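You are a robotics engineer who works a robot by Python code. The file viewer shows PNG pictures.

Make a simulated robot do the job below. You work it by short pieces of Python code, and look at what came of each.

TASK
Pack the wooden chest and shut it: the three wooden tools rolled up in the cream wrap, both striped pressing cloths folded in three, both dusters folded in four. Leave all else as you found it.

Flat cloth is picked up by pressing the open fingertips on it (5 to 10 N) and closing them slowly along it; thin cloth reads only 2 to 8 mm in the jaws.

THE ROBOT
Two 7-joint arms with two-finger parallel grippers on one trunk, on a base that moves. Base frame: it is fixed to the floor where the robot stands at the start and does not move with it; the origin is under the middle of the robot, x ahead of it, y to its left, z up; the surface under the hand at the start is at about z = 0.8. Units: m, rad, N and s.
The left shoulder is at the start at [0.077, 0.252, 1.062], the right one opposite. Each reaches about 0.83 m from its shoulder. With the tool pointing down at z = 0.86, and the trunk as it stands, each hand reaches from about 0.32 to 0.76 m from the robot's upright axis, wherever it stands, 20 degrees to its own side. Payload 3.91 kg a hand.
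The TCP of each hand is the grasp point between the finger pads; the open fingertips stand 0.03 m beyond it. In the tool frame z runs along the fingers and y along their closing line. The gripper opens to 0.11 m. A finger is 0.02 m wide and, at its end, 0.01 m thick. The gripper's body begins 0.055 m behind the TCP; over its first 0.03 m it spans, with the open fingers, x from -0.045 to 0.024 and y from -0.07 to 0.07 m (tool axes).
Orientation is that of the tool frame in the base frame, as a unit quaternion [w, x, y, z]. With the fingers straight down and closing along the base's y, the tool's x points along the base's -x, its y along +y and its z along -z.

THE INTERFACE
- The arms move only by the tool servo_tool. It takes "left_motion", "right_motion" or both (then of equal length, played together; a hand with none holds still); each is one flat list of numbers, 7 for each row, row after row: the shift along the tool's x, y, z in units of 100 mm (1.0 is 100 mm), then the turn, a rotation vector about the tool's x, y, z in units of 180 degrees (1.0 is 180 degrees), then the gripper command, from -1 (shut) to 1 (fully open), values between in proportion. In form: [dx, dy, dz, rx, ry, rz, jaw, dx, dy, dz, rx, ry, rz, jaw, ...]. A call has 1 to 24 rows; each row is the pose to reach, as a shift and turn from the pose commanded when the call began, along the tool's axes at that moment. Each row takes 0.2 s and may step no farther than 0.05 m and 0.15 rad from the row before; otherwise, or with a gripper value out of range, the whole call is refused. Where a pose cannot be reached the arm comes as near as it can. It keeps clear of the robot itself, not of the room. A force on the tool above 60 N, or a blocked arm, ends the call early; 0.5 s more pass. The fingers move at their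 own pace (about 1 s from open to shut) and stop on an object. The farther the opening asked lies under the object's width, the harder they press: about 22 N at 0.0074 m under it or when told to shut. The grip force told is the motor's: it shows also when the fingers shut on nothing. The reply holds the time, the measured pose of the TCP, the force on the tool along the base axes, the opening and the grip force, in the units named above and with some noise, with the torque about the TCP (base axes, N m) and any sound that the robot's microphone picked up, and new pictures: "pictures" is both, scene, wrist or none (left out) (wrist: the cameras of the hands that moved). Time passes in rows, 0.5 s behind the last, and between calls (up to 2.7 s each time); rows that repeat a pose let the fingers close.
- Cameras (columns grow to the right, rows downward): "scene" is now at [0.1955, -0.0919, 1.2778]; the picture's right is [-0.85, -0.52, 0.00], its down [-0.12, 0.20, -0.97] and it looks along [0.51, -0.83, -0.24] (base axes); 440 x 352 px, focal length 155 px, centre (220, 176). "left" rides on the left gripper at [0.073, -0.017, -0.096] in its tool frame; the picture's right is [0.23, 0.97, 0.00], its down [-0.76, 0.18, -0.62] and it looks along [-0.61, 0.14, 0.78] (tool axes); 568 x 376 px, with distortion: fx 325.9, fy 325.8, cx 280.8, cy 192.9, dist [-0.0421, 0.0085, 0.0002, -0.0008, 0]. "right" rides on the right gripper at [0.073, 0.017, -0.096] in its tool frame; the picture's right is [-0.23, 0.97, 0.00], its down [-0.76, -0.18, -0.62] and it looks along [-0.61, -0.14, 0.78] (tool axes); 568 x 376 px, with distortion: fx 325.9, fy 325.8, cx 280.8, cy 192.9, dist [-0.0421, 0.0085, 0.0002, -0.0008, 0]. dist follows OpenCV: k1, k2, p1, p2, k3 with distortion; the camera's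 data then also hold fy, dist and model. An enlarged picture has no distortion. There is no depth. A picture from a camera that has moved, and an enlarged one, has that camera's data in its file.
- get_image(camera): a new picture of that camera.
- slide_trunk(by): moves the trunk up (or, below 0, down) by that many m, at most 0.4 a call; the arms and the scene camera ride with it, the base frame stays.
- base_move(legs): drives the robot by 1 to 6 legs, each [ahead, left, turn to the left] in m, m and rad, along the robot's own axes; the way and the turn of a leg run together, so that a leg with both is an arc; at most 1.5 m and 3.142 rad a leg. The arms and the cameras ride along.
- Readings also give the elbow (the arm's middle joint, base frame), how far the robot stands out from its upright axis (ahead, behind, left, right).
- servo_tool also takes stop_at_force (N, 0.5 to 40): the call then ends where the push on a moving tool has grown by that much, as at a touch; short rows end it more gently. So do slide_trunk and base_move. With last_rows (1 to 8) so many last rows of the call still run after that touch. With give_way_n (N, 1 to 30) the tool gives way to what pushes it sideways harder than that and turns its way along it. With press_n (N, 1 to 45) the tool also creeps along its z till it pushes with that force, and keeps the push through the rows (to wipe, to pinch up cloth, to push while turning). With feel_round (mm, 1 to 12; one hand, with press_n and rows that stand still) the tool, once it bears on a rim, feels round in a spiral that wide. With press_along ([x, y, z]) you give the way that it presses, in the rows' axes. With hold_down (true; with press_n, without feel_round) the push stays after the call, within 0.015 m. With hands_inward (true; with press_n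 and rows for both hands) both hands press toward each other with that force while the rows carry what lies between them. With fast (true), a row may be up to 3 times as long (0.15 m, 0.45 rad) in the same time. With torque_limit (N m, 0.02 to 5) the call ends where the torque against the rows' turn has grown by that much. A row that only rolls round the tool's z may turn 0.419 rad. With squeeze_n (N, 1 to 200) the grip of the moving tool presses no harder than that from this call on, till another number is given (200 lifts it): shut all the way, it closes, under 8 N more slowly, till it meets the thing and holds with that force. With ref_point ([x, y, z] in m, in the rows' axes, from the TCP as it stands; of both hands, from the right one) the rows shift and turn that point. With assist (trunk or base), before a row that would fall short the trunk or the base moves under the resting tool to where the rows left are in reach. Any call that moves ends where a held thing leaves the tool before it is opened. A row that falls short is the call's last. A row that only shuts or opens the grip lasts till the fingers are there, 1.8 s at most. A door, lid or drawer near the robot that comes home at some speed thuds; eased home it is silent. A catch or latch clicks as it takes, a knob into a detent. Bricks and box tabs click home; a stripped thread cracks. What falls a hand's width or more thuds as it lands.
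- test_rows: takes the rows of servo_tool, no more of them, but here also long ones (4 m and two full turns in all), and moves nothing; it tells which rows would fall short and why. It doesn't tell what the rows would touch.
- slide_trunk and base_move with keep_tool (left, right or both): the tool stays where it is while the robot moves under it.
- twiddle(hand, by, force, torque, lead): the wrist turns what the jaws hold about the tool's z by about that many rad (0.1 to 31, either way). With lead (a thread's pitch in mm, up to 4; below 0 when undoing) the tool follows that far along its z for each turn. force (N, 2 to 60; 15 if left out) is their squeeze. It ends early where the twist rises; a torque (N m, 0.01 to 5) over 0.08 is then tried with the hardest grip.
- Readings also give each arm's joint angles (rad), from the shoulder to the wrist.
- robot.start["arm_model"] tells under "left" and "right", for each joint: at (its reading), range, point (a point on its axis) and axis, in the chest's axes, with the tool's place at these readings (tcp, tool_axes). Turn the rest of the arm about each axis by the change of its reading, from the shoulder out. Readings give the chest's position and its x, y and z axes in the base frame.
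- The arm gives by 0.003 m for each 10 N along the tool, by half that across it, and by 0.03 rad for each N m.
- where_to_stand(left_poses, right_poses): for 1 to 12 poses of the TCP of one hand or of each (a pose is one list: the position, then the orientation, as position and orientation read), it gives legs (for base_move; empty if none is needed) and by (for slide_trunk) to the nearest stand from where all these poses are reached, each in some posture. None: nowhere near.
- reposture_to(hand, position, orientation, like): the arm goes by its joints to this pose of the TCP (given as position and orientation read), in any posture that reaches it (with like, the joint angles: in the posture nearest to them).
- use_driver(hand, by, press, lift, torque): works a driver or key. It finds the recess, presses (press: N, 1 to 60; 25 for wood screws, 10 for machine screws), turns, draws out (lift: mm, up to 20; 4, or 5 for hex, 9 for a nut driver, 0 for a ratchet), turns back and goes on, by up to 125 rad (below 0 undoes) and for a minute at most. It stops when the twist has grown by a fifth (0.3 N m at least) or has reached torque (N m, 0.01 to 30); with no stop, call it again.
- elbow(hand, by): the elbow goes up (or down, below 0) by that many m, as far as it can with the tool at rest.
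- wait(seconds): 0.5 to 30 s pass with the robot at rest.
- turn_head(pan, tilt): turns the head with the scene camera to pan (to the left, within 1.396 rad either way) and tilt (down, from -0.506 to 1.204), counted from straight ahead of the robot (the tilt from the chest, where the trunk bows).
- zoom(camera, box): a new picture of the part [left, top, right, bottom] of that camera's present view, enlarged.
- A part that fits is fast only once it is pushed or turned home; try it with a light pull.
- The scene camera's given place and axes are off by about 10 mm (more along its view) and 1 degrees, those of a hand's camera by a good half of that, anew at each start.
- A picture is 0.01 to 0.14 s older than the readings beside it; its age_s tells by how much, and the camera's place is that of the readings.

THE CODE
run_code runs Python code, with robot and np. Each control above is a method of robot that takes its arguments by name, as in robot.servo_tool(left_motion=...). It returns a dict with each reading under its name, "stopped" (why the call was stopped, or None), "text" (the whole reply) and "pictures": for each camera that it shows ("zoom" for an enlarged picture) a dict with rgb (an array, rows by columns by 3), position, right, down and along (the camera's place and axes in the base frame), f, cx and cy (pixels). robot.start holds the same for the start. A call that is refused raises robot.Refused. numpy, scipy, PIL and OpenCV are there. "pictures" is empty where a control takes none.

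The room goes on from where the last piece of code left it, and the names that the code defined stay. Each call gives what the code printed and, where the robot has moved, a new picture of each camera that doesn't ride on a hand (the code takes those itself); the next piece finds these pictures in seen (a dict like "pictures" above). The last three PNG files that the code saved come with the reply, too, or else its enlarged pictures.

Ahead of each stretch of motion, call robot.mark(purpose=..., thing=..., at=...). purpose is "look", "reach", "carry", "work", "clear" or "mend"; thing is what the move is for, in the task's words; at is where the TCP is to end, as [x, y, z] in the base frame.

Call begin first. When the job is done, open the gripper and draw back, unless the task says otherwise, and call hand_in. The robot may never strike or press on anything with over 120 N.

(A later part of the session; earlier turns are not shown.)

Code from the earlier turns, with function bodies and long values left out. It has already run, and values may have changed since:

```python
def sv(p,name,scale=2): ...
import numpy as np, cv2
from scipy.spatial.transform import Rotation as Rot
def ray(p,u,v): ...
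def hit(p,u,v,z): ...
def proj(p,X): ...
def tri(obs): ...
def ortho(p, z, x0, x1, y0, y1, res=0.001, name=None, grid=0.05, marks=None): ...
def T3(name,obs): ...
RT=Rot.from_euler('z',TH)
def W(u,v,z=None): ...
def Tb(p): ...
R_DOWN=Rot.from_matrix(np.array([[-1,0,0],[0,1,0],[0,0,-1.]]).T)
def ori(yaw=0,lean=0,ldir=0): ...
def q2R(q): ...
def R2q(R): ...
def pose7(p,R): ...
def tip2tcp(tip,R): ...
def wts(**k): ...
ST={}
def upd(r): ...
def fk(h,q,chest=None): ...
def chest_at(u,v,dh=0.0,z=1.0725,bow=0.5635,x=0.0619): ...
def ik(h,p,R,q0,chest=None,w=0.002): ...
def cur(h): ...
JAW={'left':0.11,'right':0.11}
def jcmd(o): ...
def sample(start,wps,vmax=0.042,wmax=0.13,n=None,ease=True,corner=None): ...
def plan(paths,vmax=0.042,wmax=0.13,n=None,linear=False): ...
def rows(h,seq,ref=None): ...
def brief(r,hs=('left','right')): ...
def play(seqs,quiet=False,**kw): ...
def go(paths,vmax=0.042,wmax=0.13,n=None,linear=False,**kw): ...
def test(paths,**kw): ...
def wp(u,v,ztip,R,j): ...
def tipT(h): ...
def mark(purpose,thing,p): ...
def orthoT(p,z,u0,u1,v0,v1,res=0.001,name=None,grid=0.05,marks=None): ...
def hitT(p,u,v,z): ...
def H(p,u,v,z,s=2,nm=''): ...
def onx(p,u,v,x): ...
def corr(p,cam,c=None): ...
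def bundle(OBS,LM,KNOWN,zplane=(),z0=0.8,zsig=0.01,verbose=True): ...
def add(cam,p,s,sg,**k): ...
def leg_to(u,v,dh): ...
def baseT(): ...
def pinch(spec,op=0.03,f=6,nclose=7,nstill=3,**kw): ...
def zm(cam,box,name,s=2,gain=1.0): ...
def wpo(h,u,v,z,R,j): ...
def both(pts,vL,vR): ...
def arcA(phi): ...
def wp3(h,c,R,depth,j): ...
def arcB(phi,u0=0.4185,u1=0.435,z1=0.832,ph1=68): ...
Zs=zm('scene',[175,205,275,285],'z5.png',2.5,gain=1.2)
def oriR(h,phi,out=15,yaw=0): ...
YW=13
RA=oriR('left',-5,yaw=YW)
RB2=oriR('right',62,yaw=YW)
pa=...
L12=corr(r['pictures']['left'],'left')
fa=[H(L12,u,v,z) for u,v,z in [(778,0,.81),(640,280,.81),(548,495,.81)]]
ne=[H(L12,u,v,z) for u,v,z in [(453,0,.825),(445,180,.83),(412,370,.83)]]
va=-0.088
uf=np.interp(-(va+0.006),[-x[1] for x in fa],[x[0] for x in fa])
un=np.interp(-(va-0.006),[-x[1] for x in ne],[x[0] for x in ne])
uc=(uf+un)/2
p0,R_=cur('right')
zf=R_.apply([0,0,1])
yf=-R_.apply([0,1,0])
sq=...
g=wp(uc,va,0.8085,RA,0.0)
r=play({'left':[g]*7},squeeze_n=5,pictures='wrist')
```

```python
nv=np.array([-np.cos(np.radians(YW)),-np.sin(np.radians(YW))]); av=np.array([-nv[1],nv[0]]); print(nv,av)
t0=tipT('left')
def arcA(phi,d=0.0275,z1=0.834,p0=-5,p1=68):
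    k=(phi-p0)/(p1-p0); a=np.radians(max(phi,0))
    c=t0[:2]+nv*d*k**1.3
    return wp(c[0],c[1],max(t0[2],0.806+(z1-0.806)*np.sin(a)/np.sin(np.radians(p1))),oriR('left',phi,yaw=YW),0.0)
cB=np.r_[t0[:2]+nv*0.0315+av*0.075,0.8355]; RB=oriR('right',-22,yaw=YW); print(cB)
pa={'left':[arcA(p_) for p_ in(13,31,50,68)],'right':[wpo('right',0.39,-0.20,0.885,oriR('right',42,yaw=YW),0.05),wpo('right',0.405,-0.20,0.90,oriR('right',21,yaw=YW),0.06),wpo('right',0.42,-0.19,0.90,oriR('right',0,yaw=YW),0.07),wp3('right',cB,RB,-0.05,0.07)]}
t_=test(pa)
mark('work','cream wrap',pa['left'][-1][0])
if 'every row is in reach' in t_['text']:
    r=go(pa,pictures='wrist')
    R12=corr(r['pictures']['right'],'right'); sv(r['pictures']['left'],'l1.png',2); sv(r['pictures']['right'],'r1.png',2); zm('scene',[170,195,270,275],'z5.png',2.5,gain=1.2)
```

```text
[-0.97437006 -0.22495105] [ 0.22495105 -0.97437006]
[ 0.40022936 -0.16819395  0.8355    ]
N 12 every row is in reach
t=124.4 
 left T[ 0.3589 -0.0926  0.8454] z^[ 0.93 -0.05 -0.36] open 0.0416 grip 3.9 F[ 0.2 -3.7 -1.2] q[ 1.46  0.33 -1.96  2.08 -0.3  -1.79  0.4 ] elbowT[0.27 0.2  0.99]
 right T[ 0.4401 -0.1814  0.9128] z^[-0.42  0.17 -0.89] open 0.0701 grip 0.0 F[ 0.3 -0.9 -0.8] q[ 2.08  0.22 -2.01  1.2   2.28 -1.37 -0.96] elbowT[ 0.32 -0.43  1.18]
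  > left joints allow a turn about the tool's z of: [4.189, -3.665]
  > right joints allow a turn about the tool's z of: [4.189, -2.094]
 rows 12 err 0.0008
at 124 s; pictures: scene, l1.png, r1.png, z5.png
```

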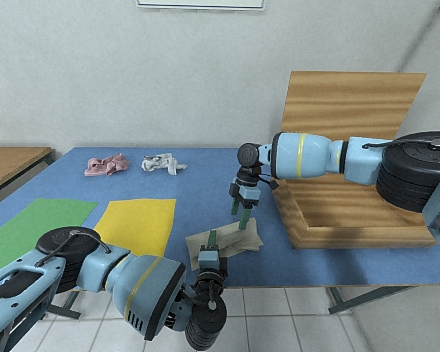

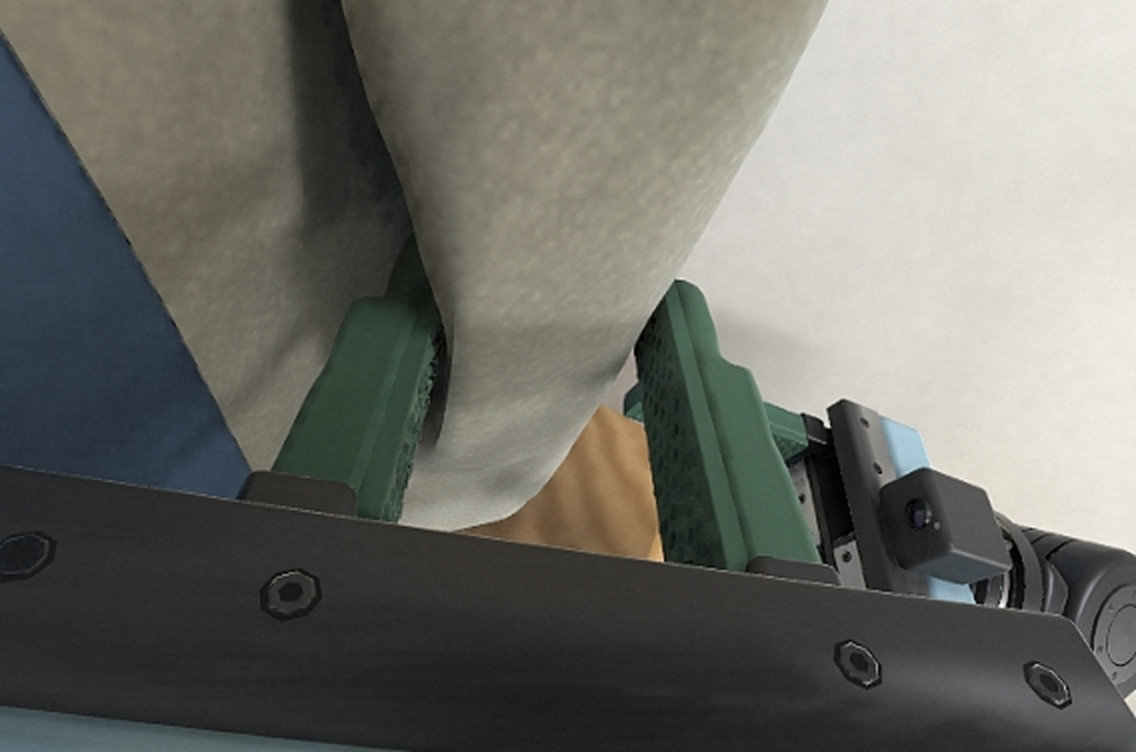

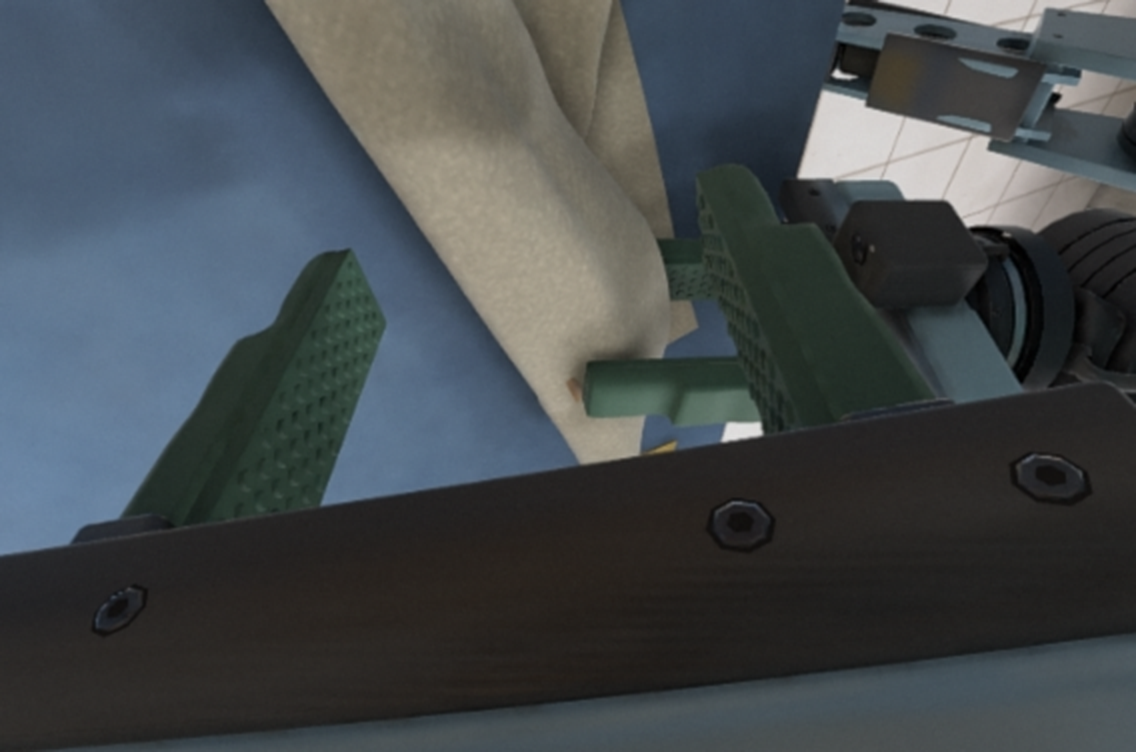

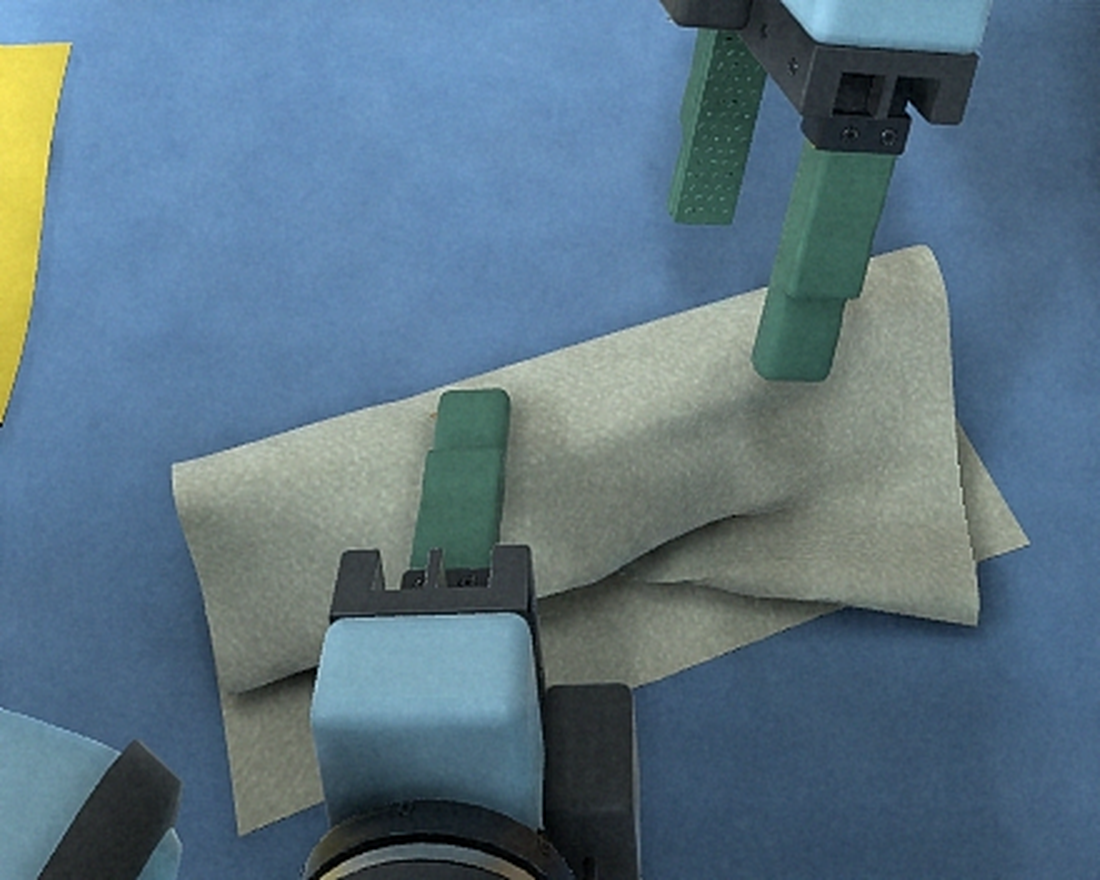

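```python
mark('mend','cream wrap',wp(0.46,-0.085,0.807,oriR('left',0),0)[0])
pa={'left':[wp(0.405,-0.092,0.831,oriR('left',48,yaw=9),0.0),wp(0.428,-0.089,0.823,oriR('left',26,yaw=5),0.0),wp(0.45,-0.086,0.813,oriR('left',8,yaw=1),0.0),wp(0.46,-0.085,0.8085,oriR('left',-3),0.0)],
    'right':[wp(0.44,-0.22,0.905,oriR('right',-10,10,yaw=8),0.06),wp(0.44,-0.245,0.91,oriR('right',-3,4,yaw=3),0.05),wp(0.44,-0.255,0.91,ori(90),0.04),wp(0.44,-0.257,0.91,ori(90),0.035)]}
r=go(pa)
RA=oriR('left',-3)
r=play({'left':[wp(0.46,-0.085,0.809,RA,0.054),wp(0.46,-0.085,0.810,RA,0.062),wp(0.46,-0.08,0.83,RA,0.064),wp(0.458,-0.068,0.865,oriR('left',-2,10),0.064),wp(0.45,-0.045,0.895,oriR('left',0,5),0.05),wp(0.44,-0.01,0.91,ori(-90),0.035)]},pictures='wrist')
sv(r['pictures']['left'],'l1.png',2); sv(robot.get_image(camera='right')['pictures']['right'],'r1.png',2); Zs=zm('scene',[170,190,270,270],'z5.png',2.5,gain=1.2)
```

```text
t=127.0 
 left T[ 0.4612 -0.078   0.84  ] z^[-0.05 -0.27 -0.96] open 0.0428 grip 5.9 F[-2.9 -1.2  5.8] q[ 1.68  0.4  -1.54  1.43  1.49 -1.24 -0.55] elbowT[0.3  0.22 1.07]
 right T[ 0.4399 -0.2577  0.9395] z^[ 0.01  0.   -1.  ] open 0.0370 grip 0.3 F[ 0.2 -0.2 -0.2] q[ 2.35  0.41 -2.19  1.7   1.88 -1.09 -0.48] elbowT[ 0.29 -0.49  1.26]
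  > left joints allow a turn about the tool's z of: [2.443, -3.491]
  > right joints allow a turn about the tool's z of: [3.665, -2.443]
 rows 10 err 0.0027
t=129.2 
 left T[ 0.4395 -0.0098  0.9379] z^[-0.    0.01 -1.  ] open 0.0524 grip 0.1 F[-0.1  0.1  1.1] q[ 1.91  0.52 -1.57  1.7   1.5  -1.55 -0.37] elbowT[0.3  0.26 1.14]
  > left joints allow a turn about the tool's z of: [2.618, -3.316]
 rows 6 err 0.0022
at 132 s; pictures: scene, l1.png, r1.png, z5.png
```

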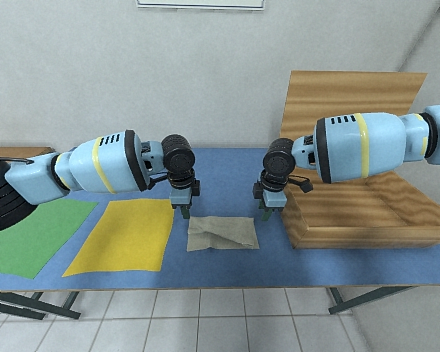

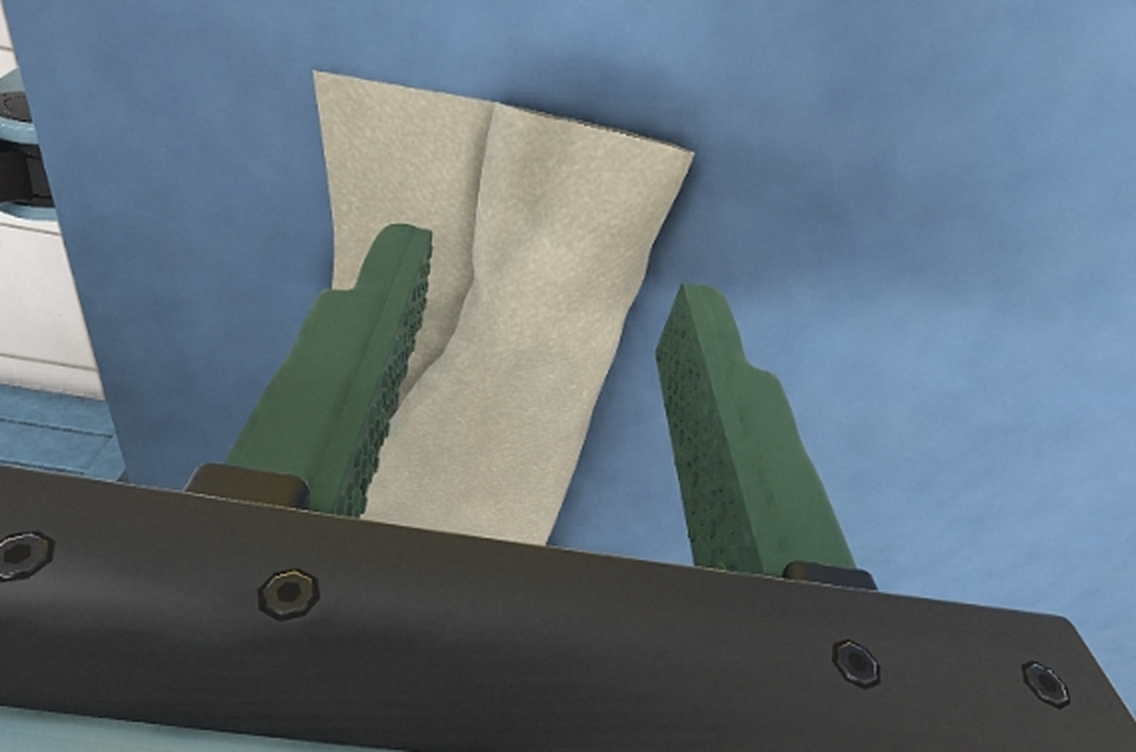

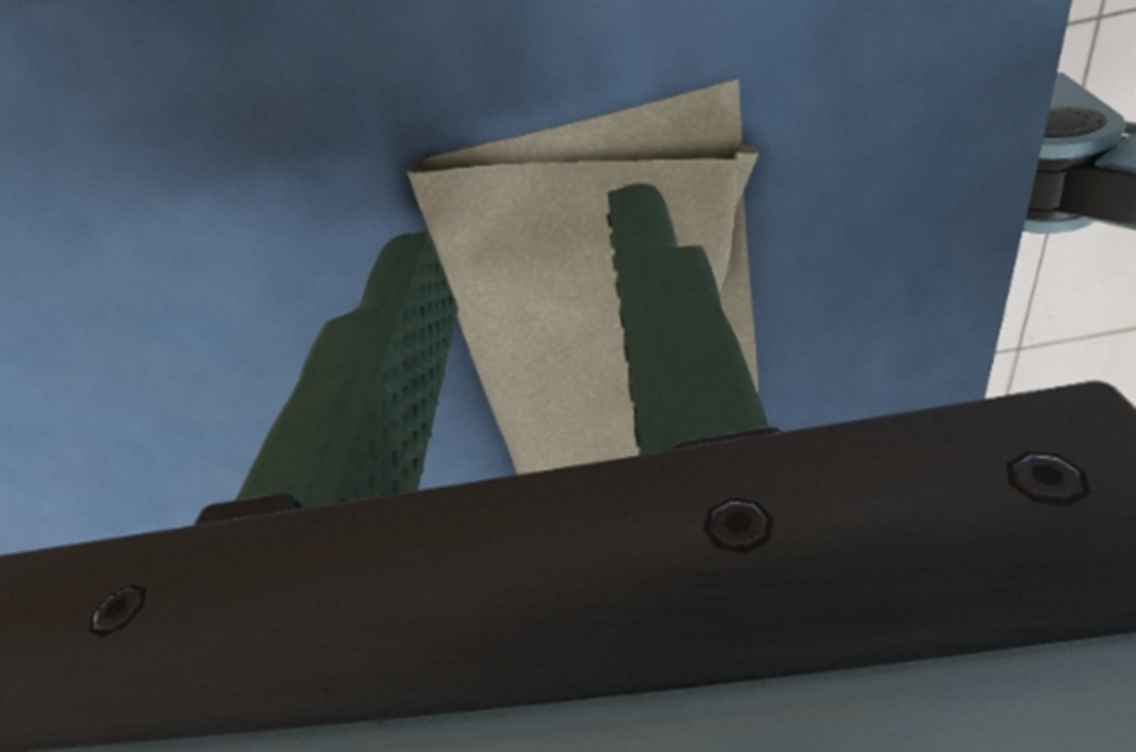

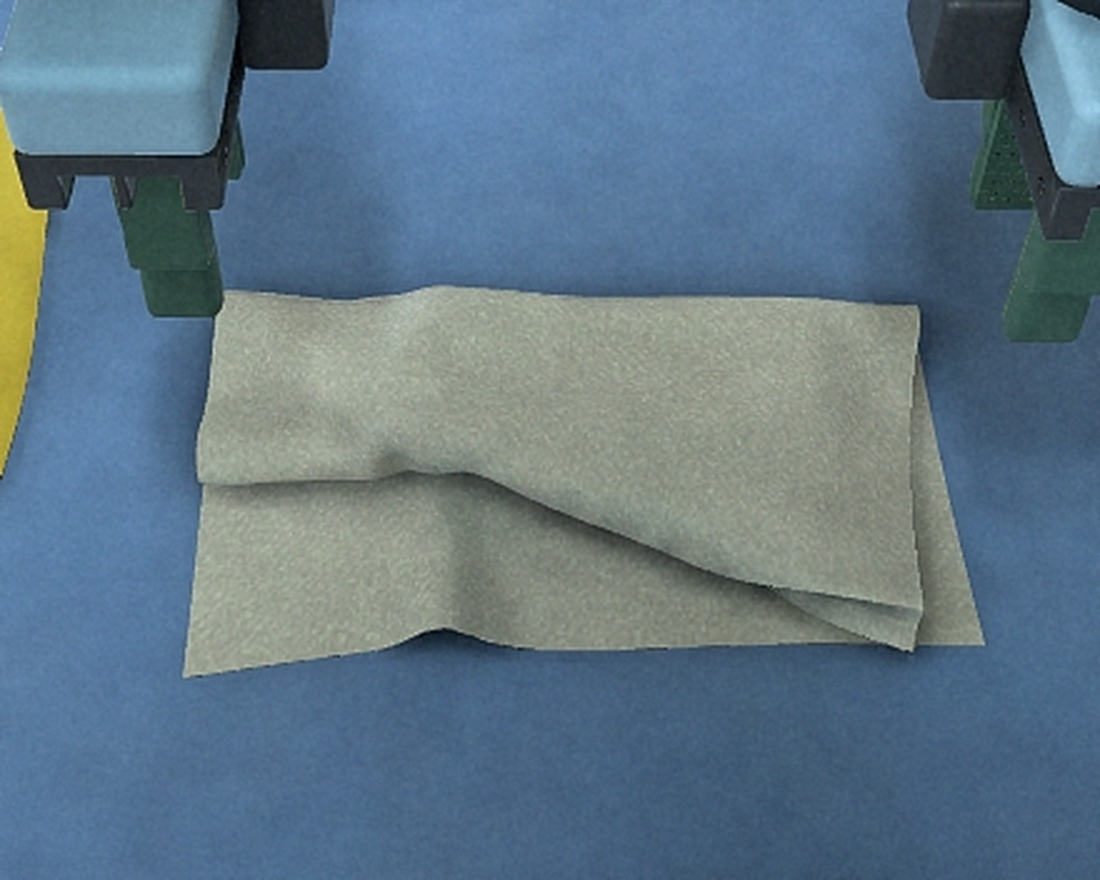

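```python
ZR=zm('right',[300,25,420,135],'r1.png',gain=1.7)
Zs2=zm('scene',[215,222,265,262],'z5.png',2.5,gain=1.3)
orthoT(Zs,0.803,0.33,0.53,-0.3,0.05,res=0.0004,name='o.png',grid=0.02)
```

```text
at 134 s; pictures: r1.png, z5.png, o.png
```

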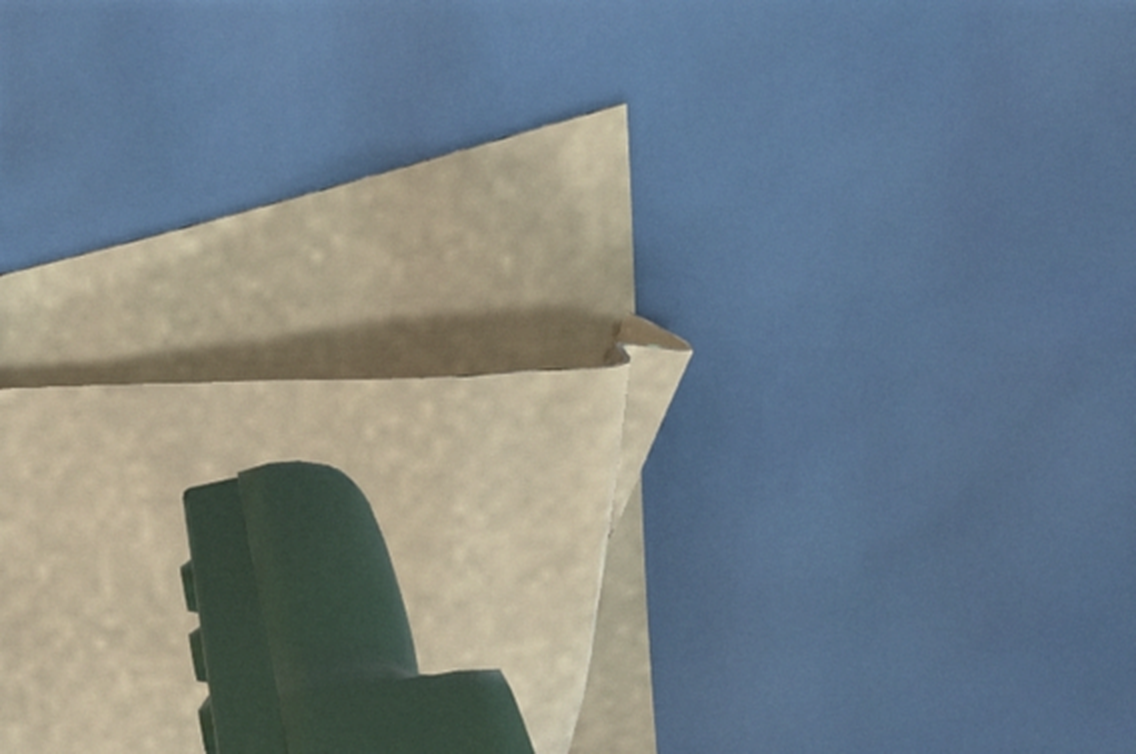

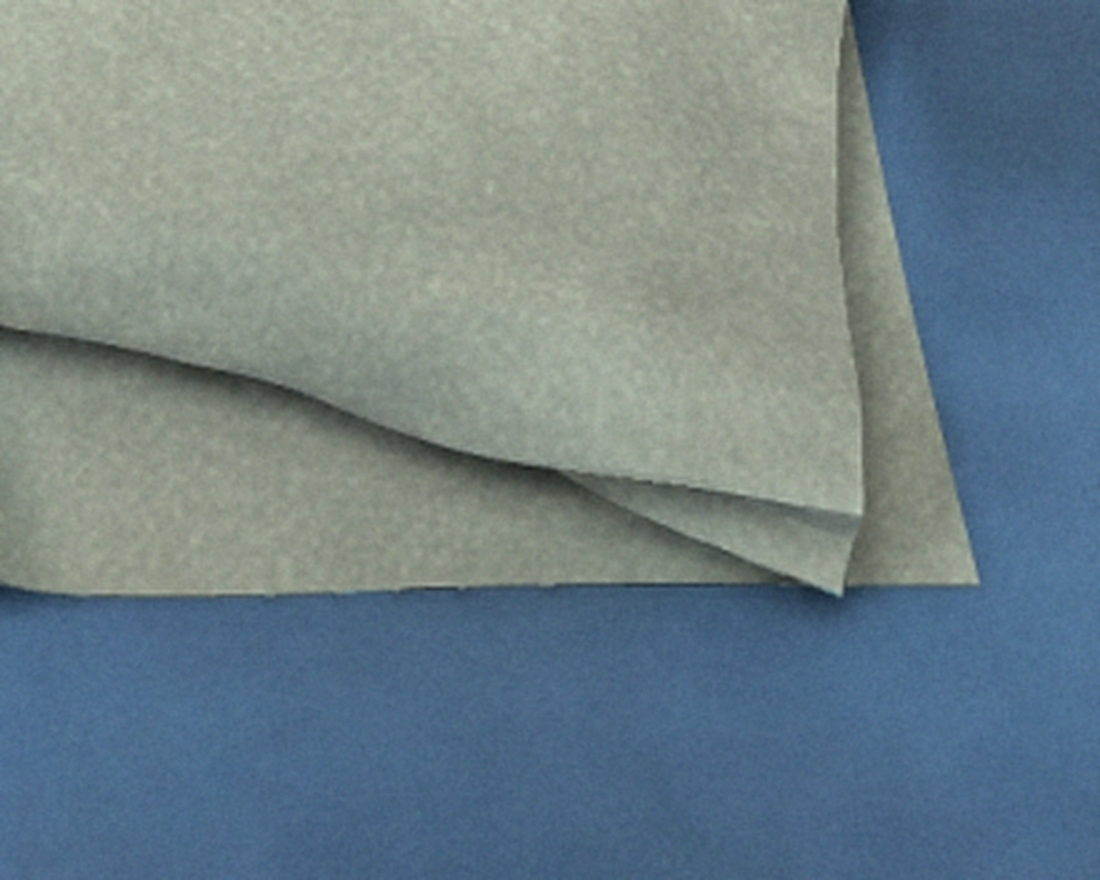

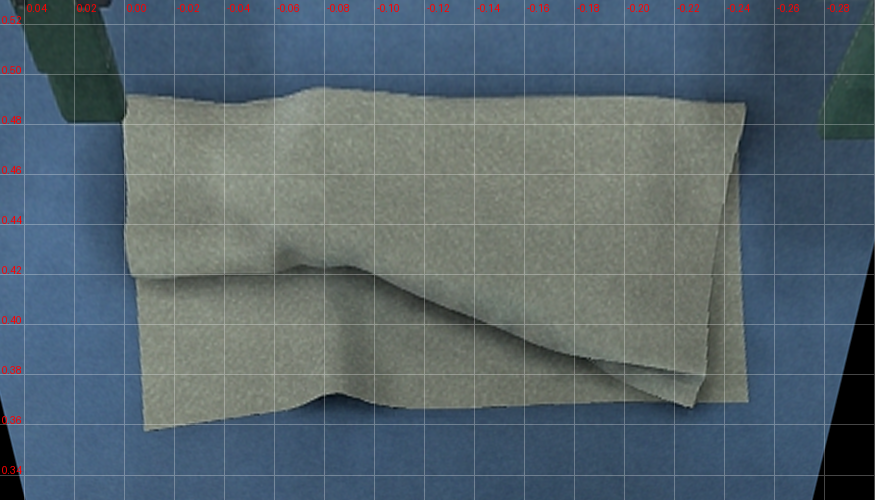

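```python
RL=ori(-90); RR=ori(90)
mark('mend','cream wrap',wp(0.423,-0.016,0.805,RL,0)[0])
pa={'left':[wp(0.424,-0.016,0.84,RL,0.036),wp(0.424,-0.016,0.8048,RL,0.036)],'right':[wpo('right',0.373,-0.211,0.84,RR,0.036),wpo('right',0.373,-0.211,0.8048,RR,0.036)]}
r=go(pa,vmax=0.028,squeeze_n=200,pictures='wrist')
sv(r['pictures']['left'],'l1.png',2); sv(r['pictures']['right'],'r1.png',2)
```

```text
t=136.6 
 left T[ 0.4248 -0.0166  0.8344] z^[ 0.    0.01 -1.  ] open 0.0348 grip 0.2 F[-0.6 -0.   1. ] q[ 1.74  0.49 -1.66  1.66  1.33 -1.4  -0.36] elbowT[0.29 0.25 1.09]
 right T[ 0.3804 -0.2091  0.847 ] z^[ 0.02  0.01 -1.  ] open 0.0353 grip 0.1 F[-0.8 -2.  18.4] q[ 2.17  0.31 -2.2   1.8   1.61 -0.97 -0.14] elbowT[ 0.31 -0.46  1.21]
  > left joints allow a turn about the tool's z of: [2.618, -3.665]
  > right joints allow a turn about the tool's z of: [3.316, -2.793]
 rows 5 err 0.0075
at 137 s; pictures: scene, l1.png, r1.png
```

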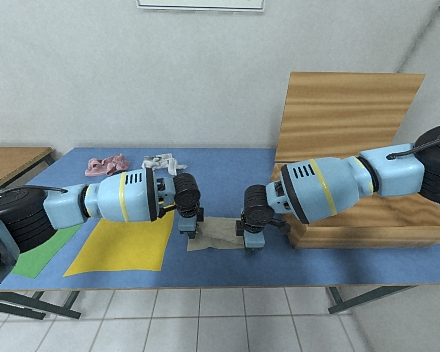

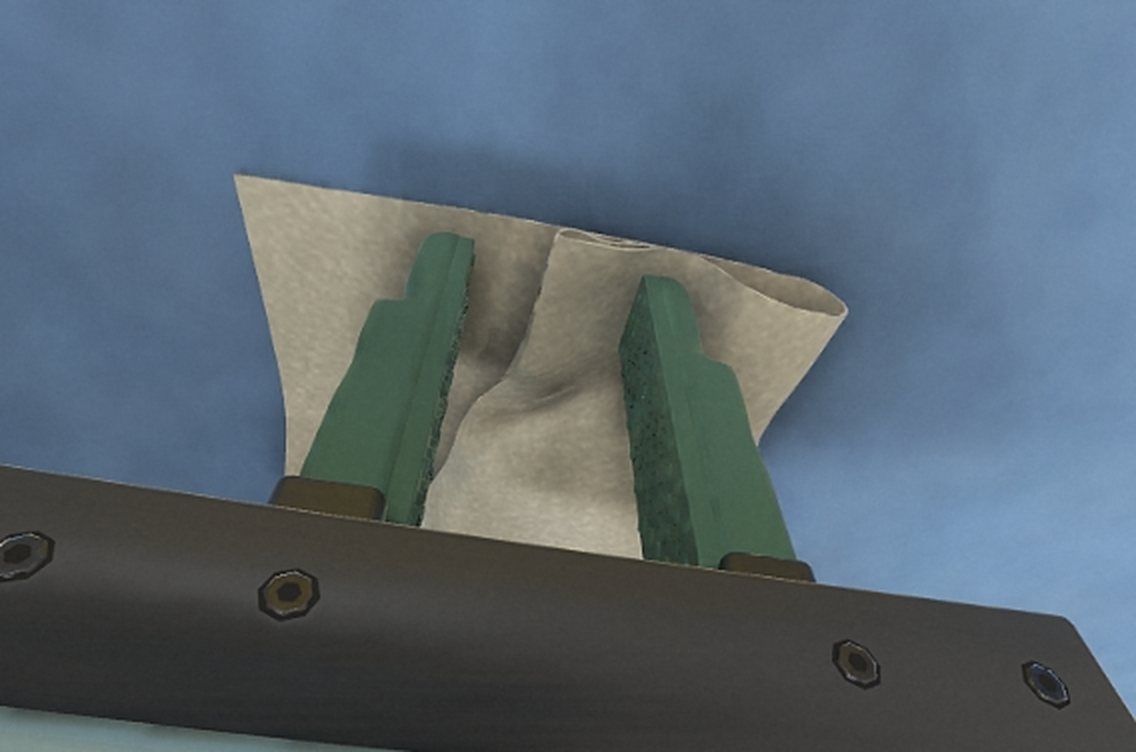

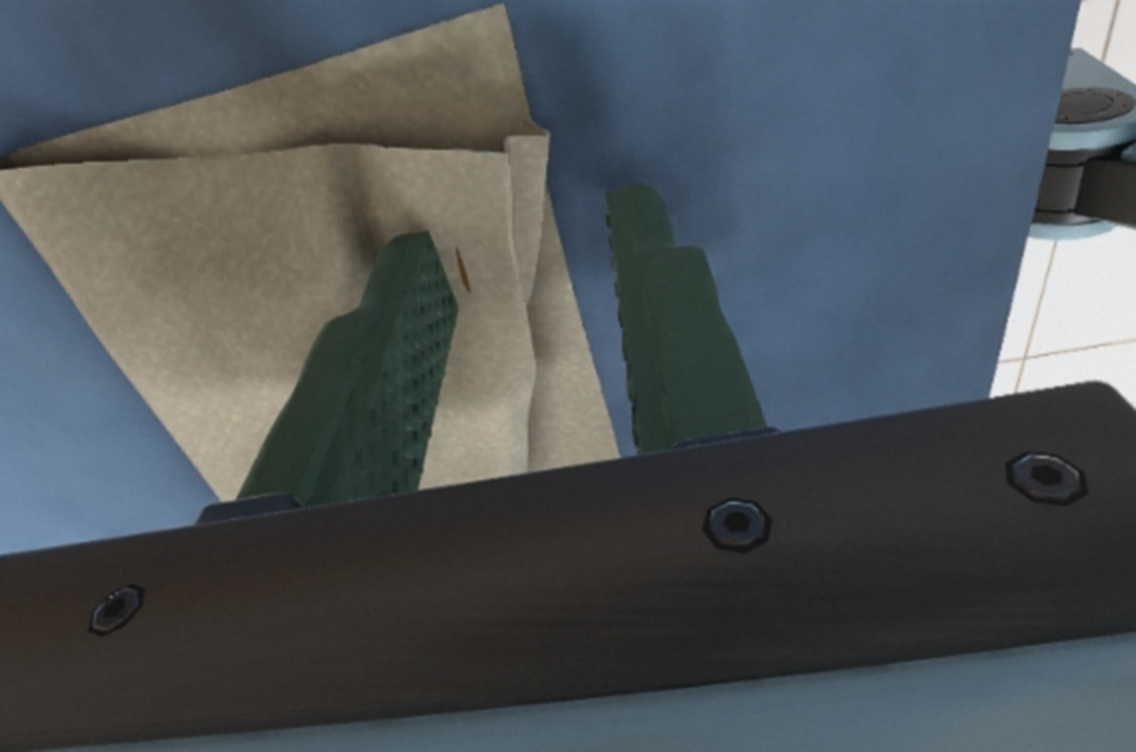

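```python
R13=corr(r['pictures']['right'],'right')
for u,v,z in [(458,248,.815),(468,292,.815),(508,140,.817),(548,135,.812),(540,230,.812),(530,300,.812),(504,5,.806),(618,455,.806),(330,143,.817)]: H(R13,u,v,z)
print(tipT('right'))
t=tipT('right')
r=go({'right':[wp(t[0],t[1],t[2]+0.003,RR,0.036)]},n=1)
```

```text
[ 0.3963 -0.2136  0.815 ]
 [ 0.3976 -0.203   0.815 ]
 [ 0.3796 -0.2335  0.817 ]
 [ 0.3727 -0.2312  0.812 ]
 [ 0.379  -0.2124  0.812 ]
 [ 0.3854 -0.1962  0.812 ]
 [ 0.3755 -0.2536  0.806 ]
 [ 0.3753 -0.1369  0.806 ]
 [ 0.412  -0.2405  0.817 ]
[ 0.38090113 -0.20883648  0.8170048 ]
t=137.3 
 right T[ 0.3811 -0.2093  0.8474] z^[-0.01 -0.   -1.  ] open 0.0353 grip 0.0 F[-0.1 -1.2 11.6] q[ 2.16  0.3  -2.19  1.79  1.64 -0.99 -0.18] elbowT[ 0.31 -0.46  1.2 ]
  > right joints allow a turn about the tool's z of: [3.316, -2.793]
 rows 1 err 0.0027
at 137 s; pictures: scene
```

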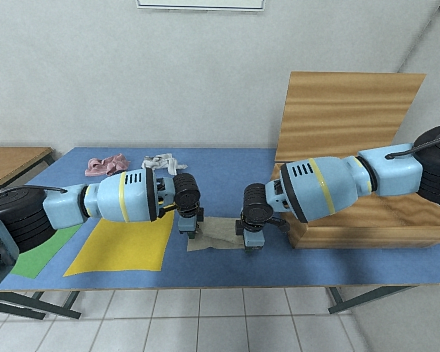

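```python
def cmdpose(h,fz=None):
    p,R=cur(h); f=ST[h+'_ft_force'][2] if fz is None else fz
    return (p-np.array([0,0,0.00038*f]),R)
sq=[wp(0.381,-0.210,0.820,RR,0.034),wp(0.3745,-0.2185,0.819,RR,0.024),wp(0.374,-0.219,0.8135,RR,0.022),wp(0.374,-0.219,0.8095,RR,0.022)]
r=upd(robot.servo_tool(right_motion=rows('right',sq,ref=cmdpose('right')))); JAW['right']=0.022; brief(r,['right'])
tl=tipT('left'); tr=tipT('right')
sq={'left':[wp(tl[0],tl[1],tl[2],RL,0)]*12,'right':[wp(tr[0],tr[1],tr[2],RR,0)]*12}
r=play(sq,squeeze_n=4,pictures='wrist')
zm('left',[180,60,400,206],'l1.png'); zm('right',[170,30,390,176],'r1.png',gain=1.6)
```

```text
t=138.4 
 right T[ 0.3742 -0.2185  0.8468] z^[ 0. -0. -1.] open 0.0217 grip 0.1 F[-0.4 -1.5 16.5] q[ 2.17  0.33 -2.2   1.83  1.6  -0.98 -0.14] elbowT[ 0.31 -0.47  1.21]
  > right joints allow a turn about the tool's z of: [3.142, -2.793]
t=141.8 
 left T[ 0.4245 -0.0165  0.8343] z^[ 0.   -0.01 -1.  ] open 0.0021 grip 4.8 F[ 0.1 -0.5  2. ] q[ 1.73  0.5  -1.65  1.67  1.32 -1.39 -0.36] elbowT[0.29 0.26 1.09]
 right T[ 0.3739 -0.2196  0.8395] z^[-0.02 -0.   -1.  ] open 0.0000 grip 0.2 F[ 0.6 -0.6 -0.1] q[ 2.15  0.33 -2.2   1.82  1.61 -0.98 -0.16] elbowT[ 0.31 -0.47  1.2 ]
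  > left joints allow a turn about the tool's z of: [2.618, -3.491]
  > right joints allow a turn about the tool's z of: [3.142, -2.793]
 rows 12 err 0.0074
at 142 s; pictures: scene, l1.png, r1.png
```

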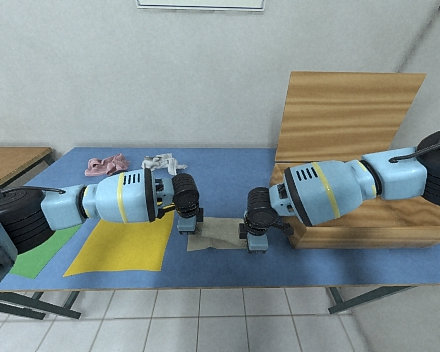

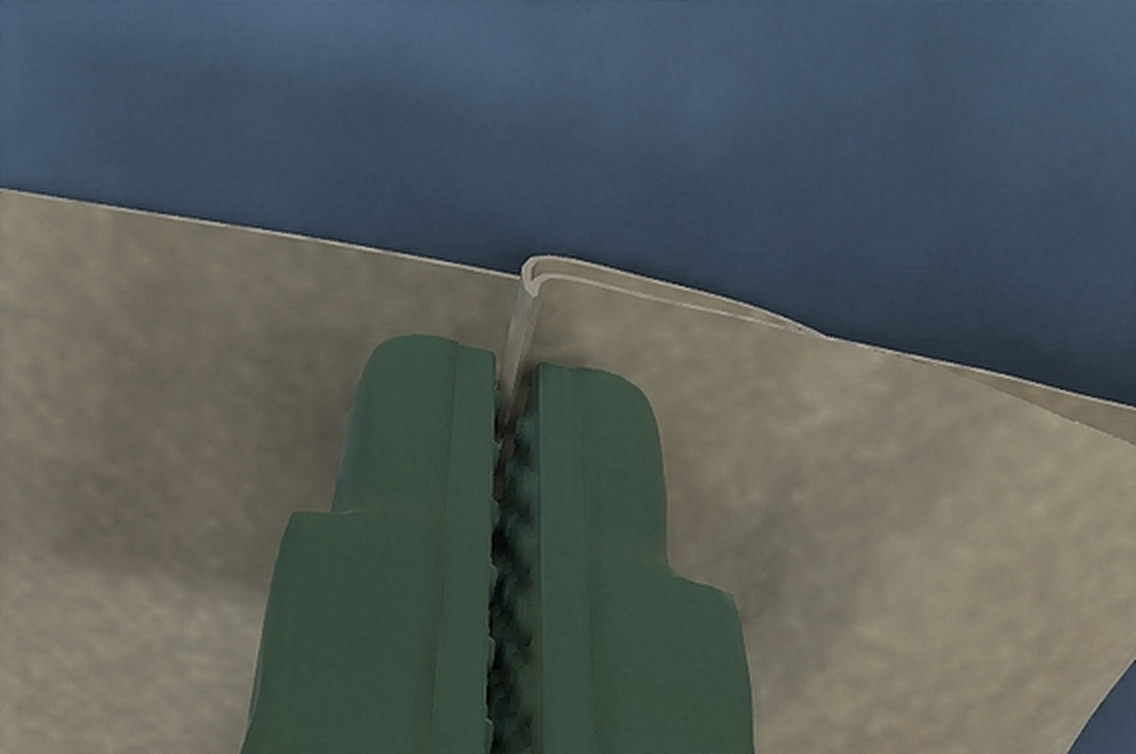

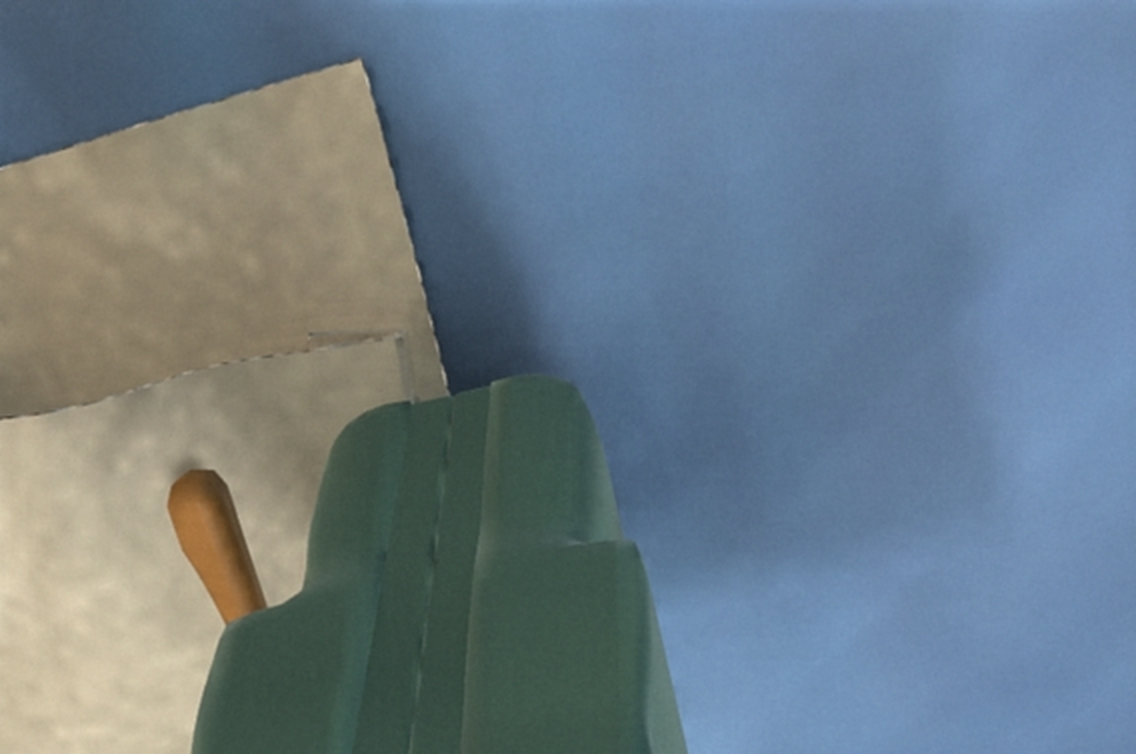

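```python
r=go({'right':[wp(0.376,-0.222,0.825,RR,0.0),wp(0.395,-0.229,0.83,RR,0.03)]},n=3,squeeze_n=200,pictures='wrist')
ZR=zm('right',[170,30,390,176],'r1.png',gain=1.6); Zs2=zm('scene',[180,205,270,277],'z5.png',2.5,gain=1.3)
```

```text
t=142.9 
 right T[ 0.3951 -0.2294  0.8605] z^[ 0.  0. -1.] open 0.0304 grip 0.1 F[ 0.2 -0.2 -0.2] q[ 2.2   0.36 -2.19  1.79  1.66 -1.   -0.25] elbowT[ 0.3  -0.48  1.21]
  > right joints allow a turn about the tool's z of: [3.316, -2.618]
 rows 3 err 0.0006
at 143 s; pictures: scene, r1.png, z5.png
```

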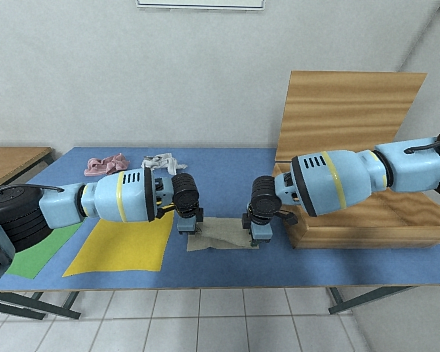

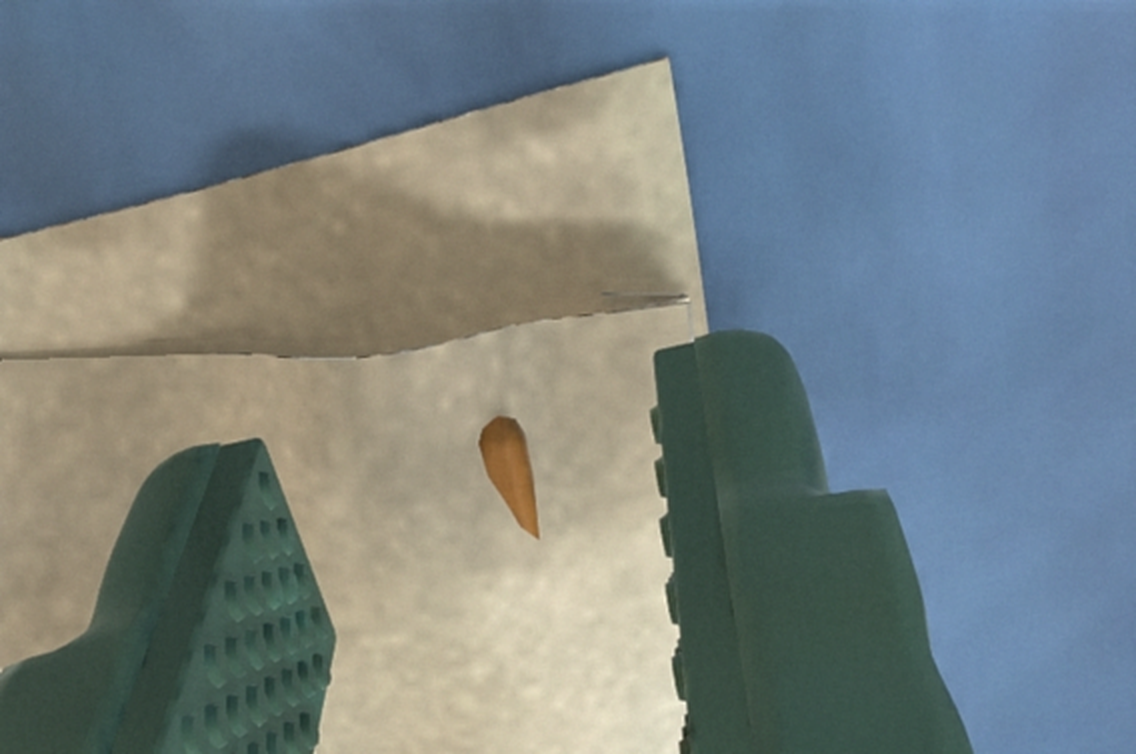

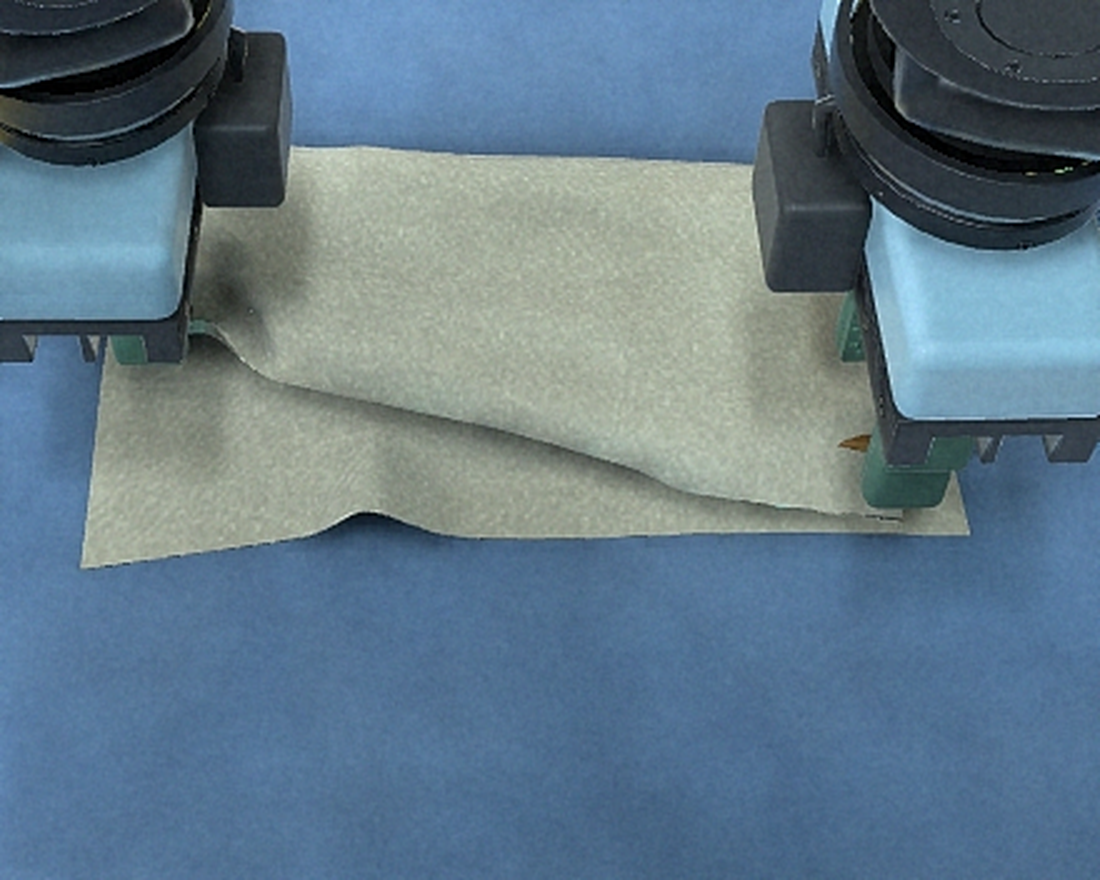

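```python
for u,v,z in [(500,417,.812),(350,357,.811),(520,322,.811),(688,300,.809),(0,360,.813),(668,57,.806),(708,335,.806)]: H(ZR,u,v,z)
```

```text
[ 0.3958 -0.2294  0.812 ]
 [ 0.4075 -0.2374  0.811 ]
 [ 0.3921 -0.2372  0.811 ]
 [ 0.3774 -0.2351  0.809 ]
 [ 0.4371 -0.2445  0.813 ]
 [ 0.3755 -0.2544  0.806 ]
 [ 0.3762 -0.2304  0.806 ]
at 143 s; pictures: none, as the robot has not moved
```

```python
pa={'left':[wp(0.428,-0.02,0.825,RL,0),wp(0.44,-0.027,0.85,RL,0),wp(0.462,-0.036,0.872,RL,0)],'right':[wp(0.397,-0.235,0.85,RR,0.04),wp(0.40,-0.24,0.865,RR,0.045),wp(0.405,-0.245,0.875,RR,0.05)]}
r=go(pa,vmax=0.018,pictures='wrist')
sv(r['pictures']['left'],'l1.png',2); zm('right',[100,0,460,240],'r1.png',gain=1.6); Zs2=zm('scene',[170,190,270,270],'z5.png',2.5,gain=1.3)
```

```text
t=144.2 
 left T[ 0.462  -0.0366  0.9019] z^[-0.01  0.   -1.  ] open 0.0021 grip 4.8 F[-0.4 -0.3  0.6] q[ 1.85  0.41 -1.59  1.54  1.45 -1.5  -0.43] elbowT[0.31 0.23 1.12]
 right T[ 0.4044 -0.2447  0.905 ] z^[ 0.  0. -1.] open 0.0503 grip 0.0 F[ 0.6  0.1 -0.6] q[ 2.27  0.43 -2.14  1.82  1.73 -1.08 -0.31] elbowT[ 0.29 -0.5   1.23]
  > left joints allow a turn about the tool's z of: [2.443, -3.491]
  > right joints allow a turn about the tool's z of: [3.491, -2.618]
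 rows 5 err 0.0007
at 144 s; pictures: scene, l1.png, r1.png, z5.png
```

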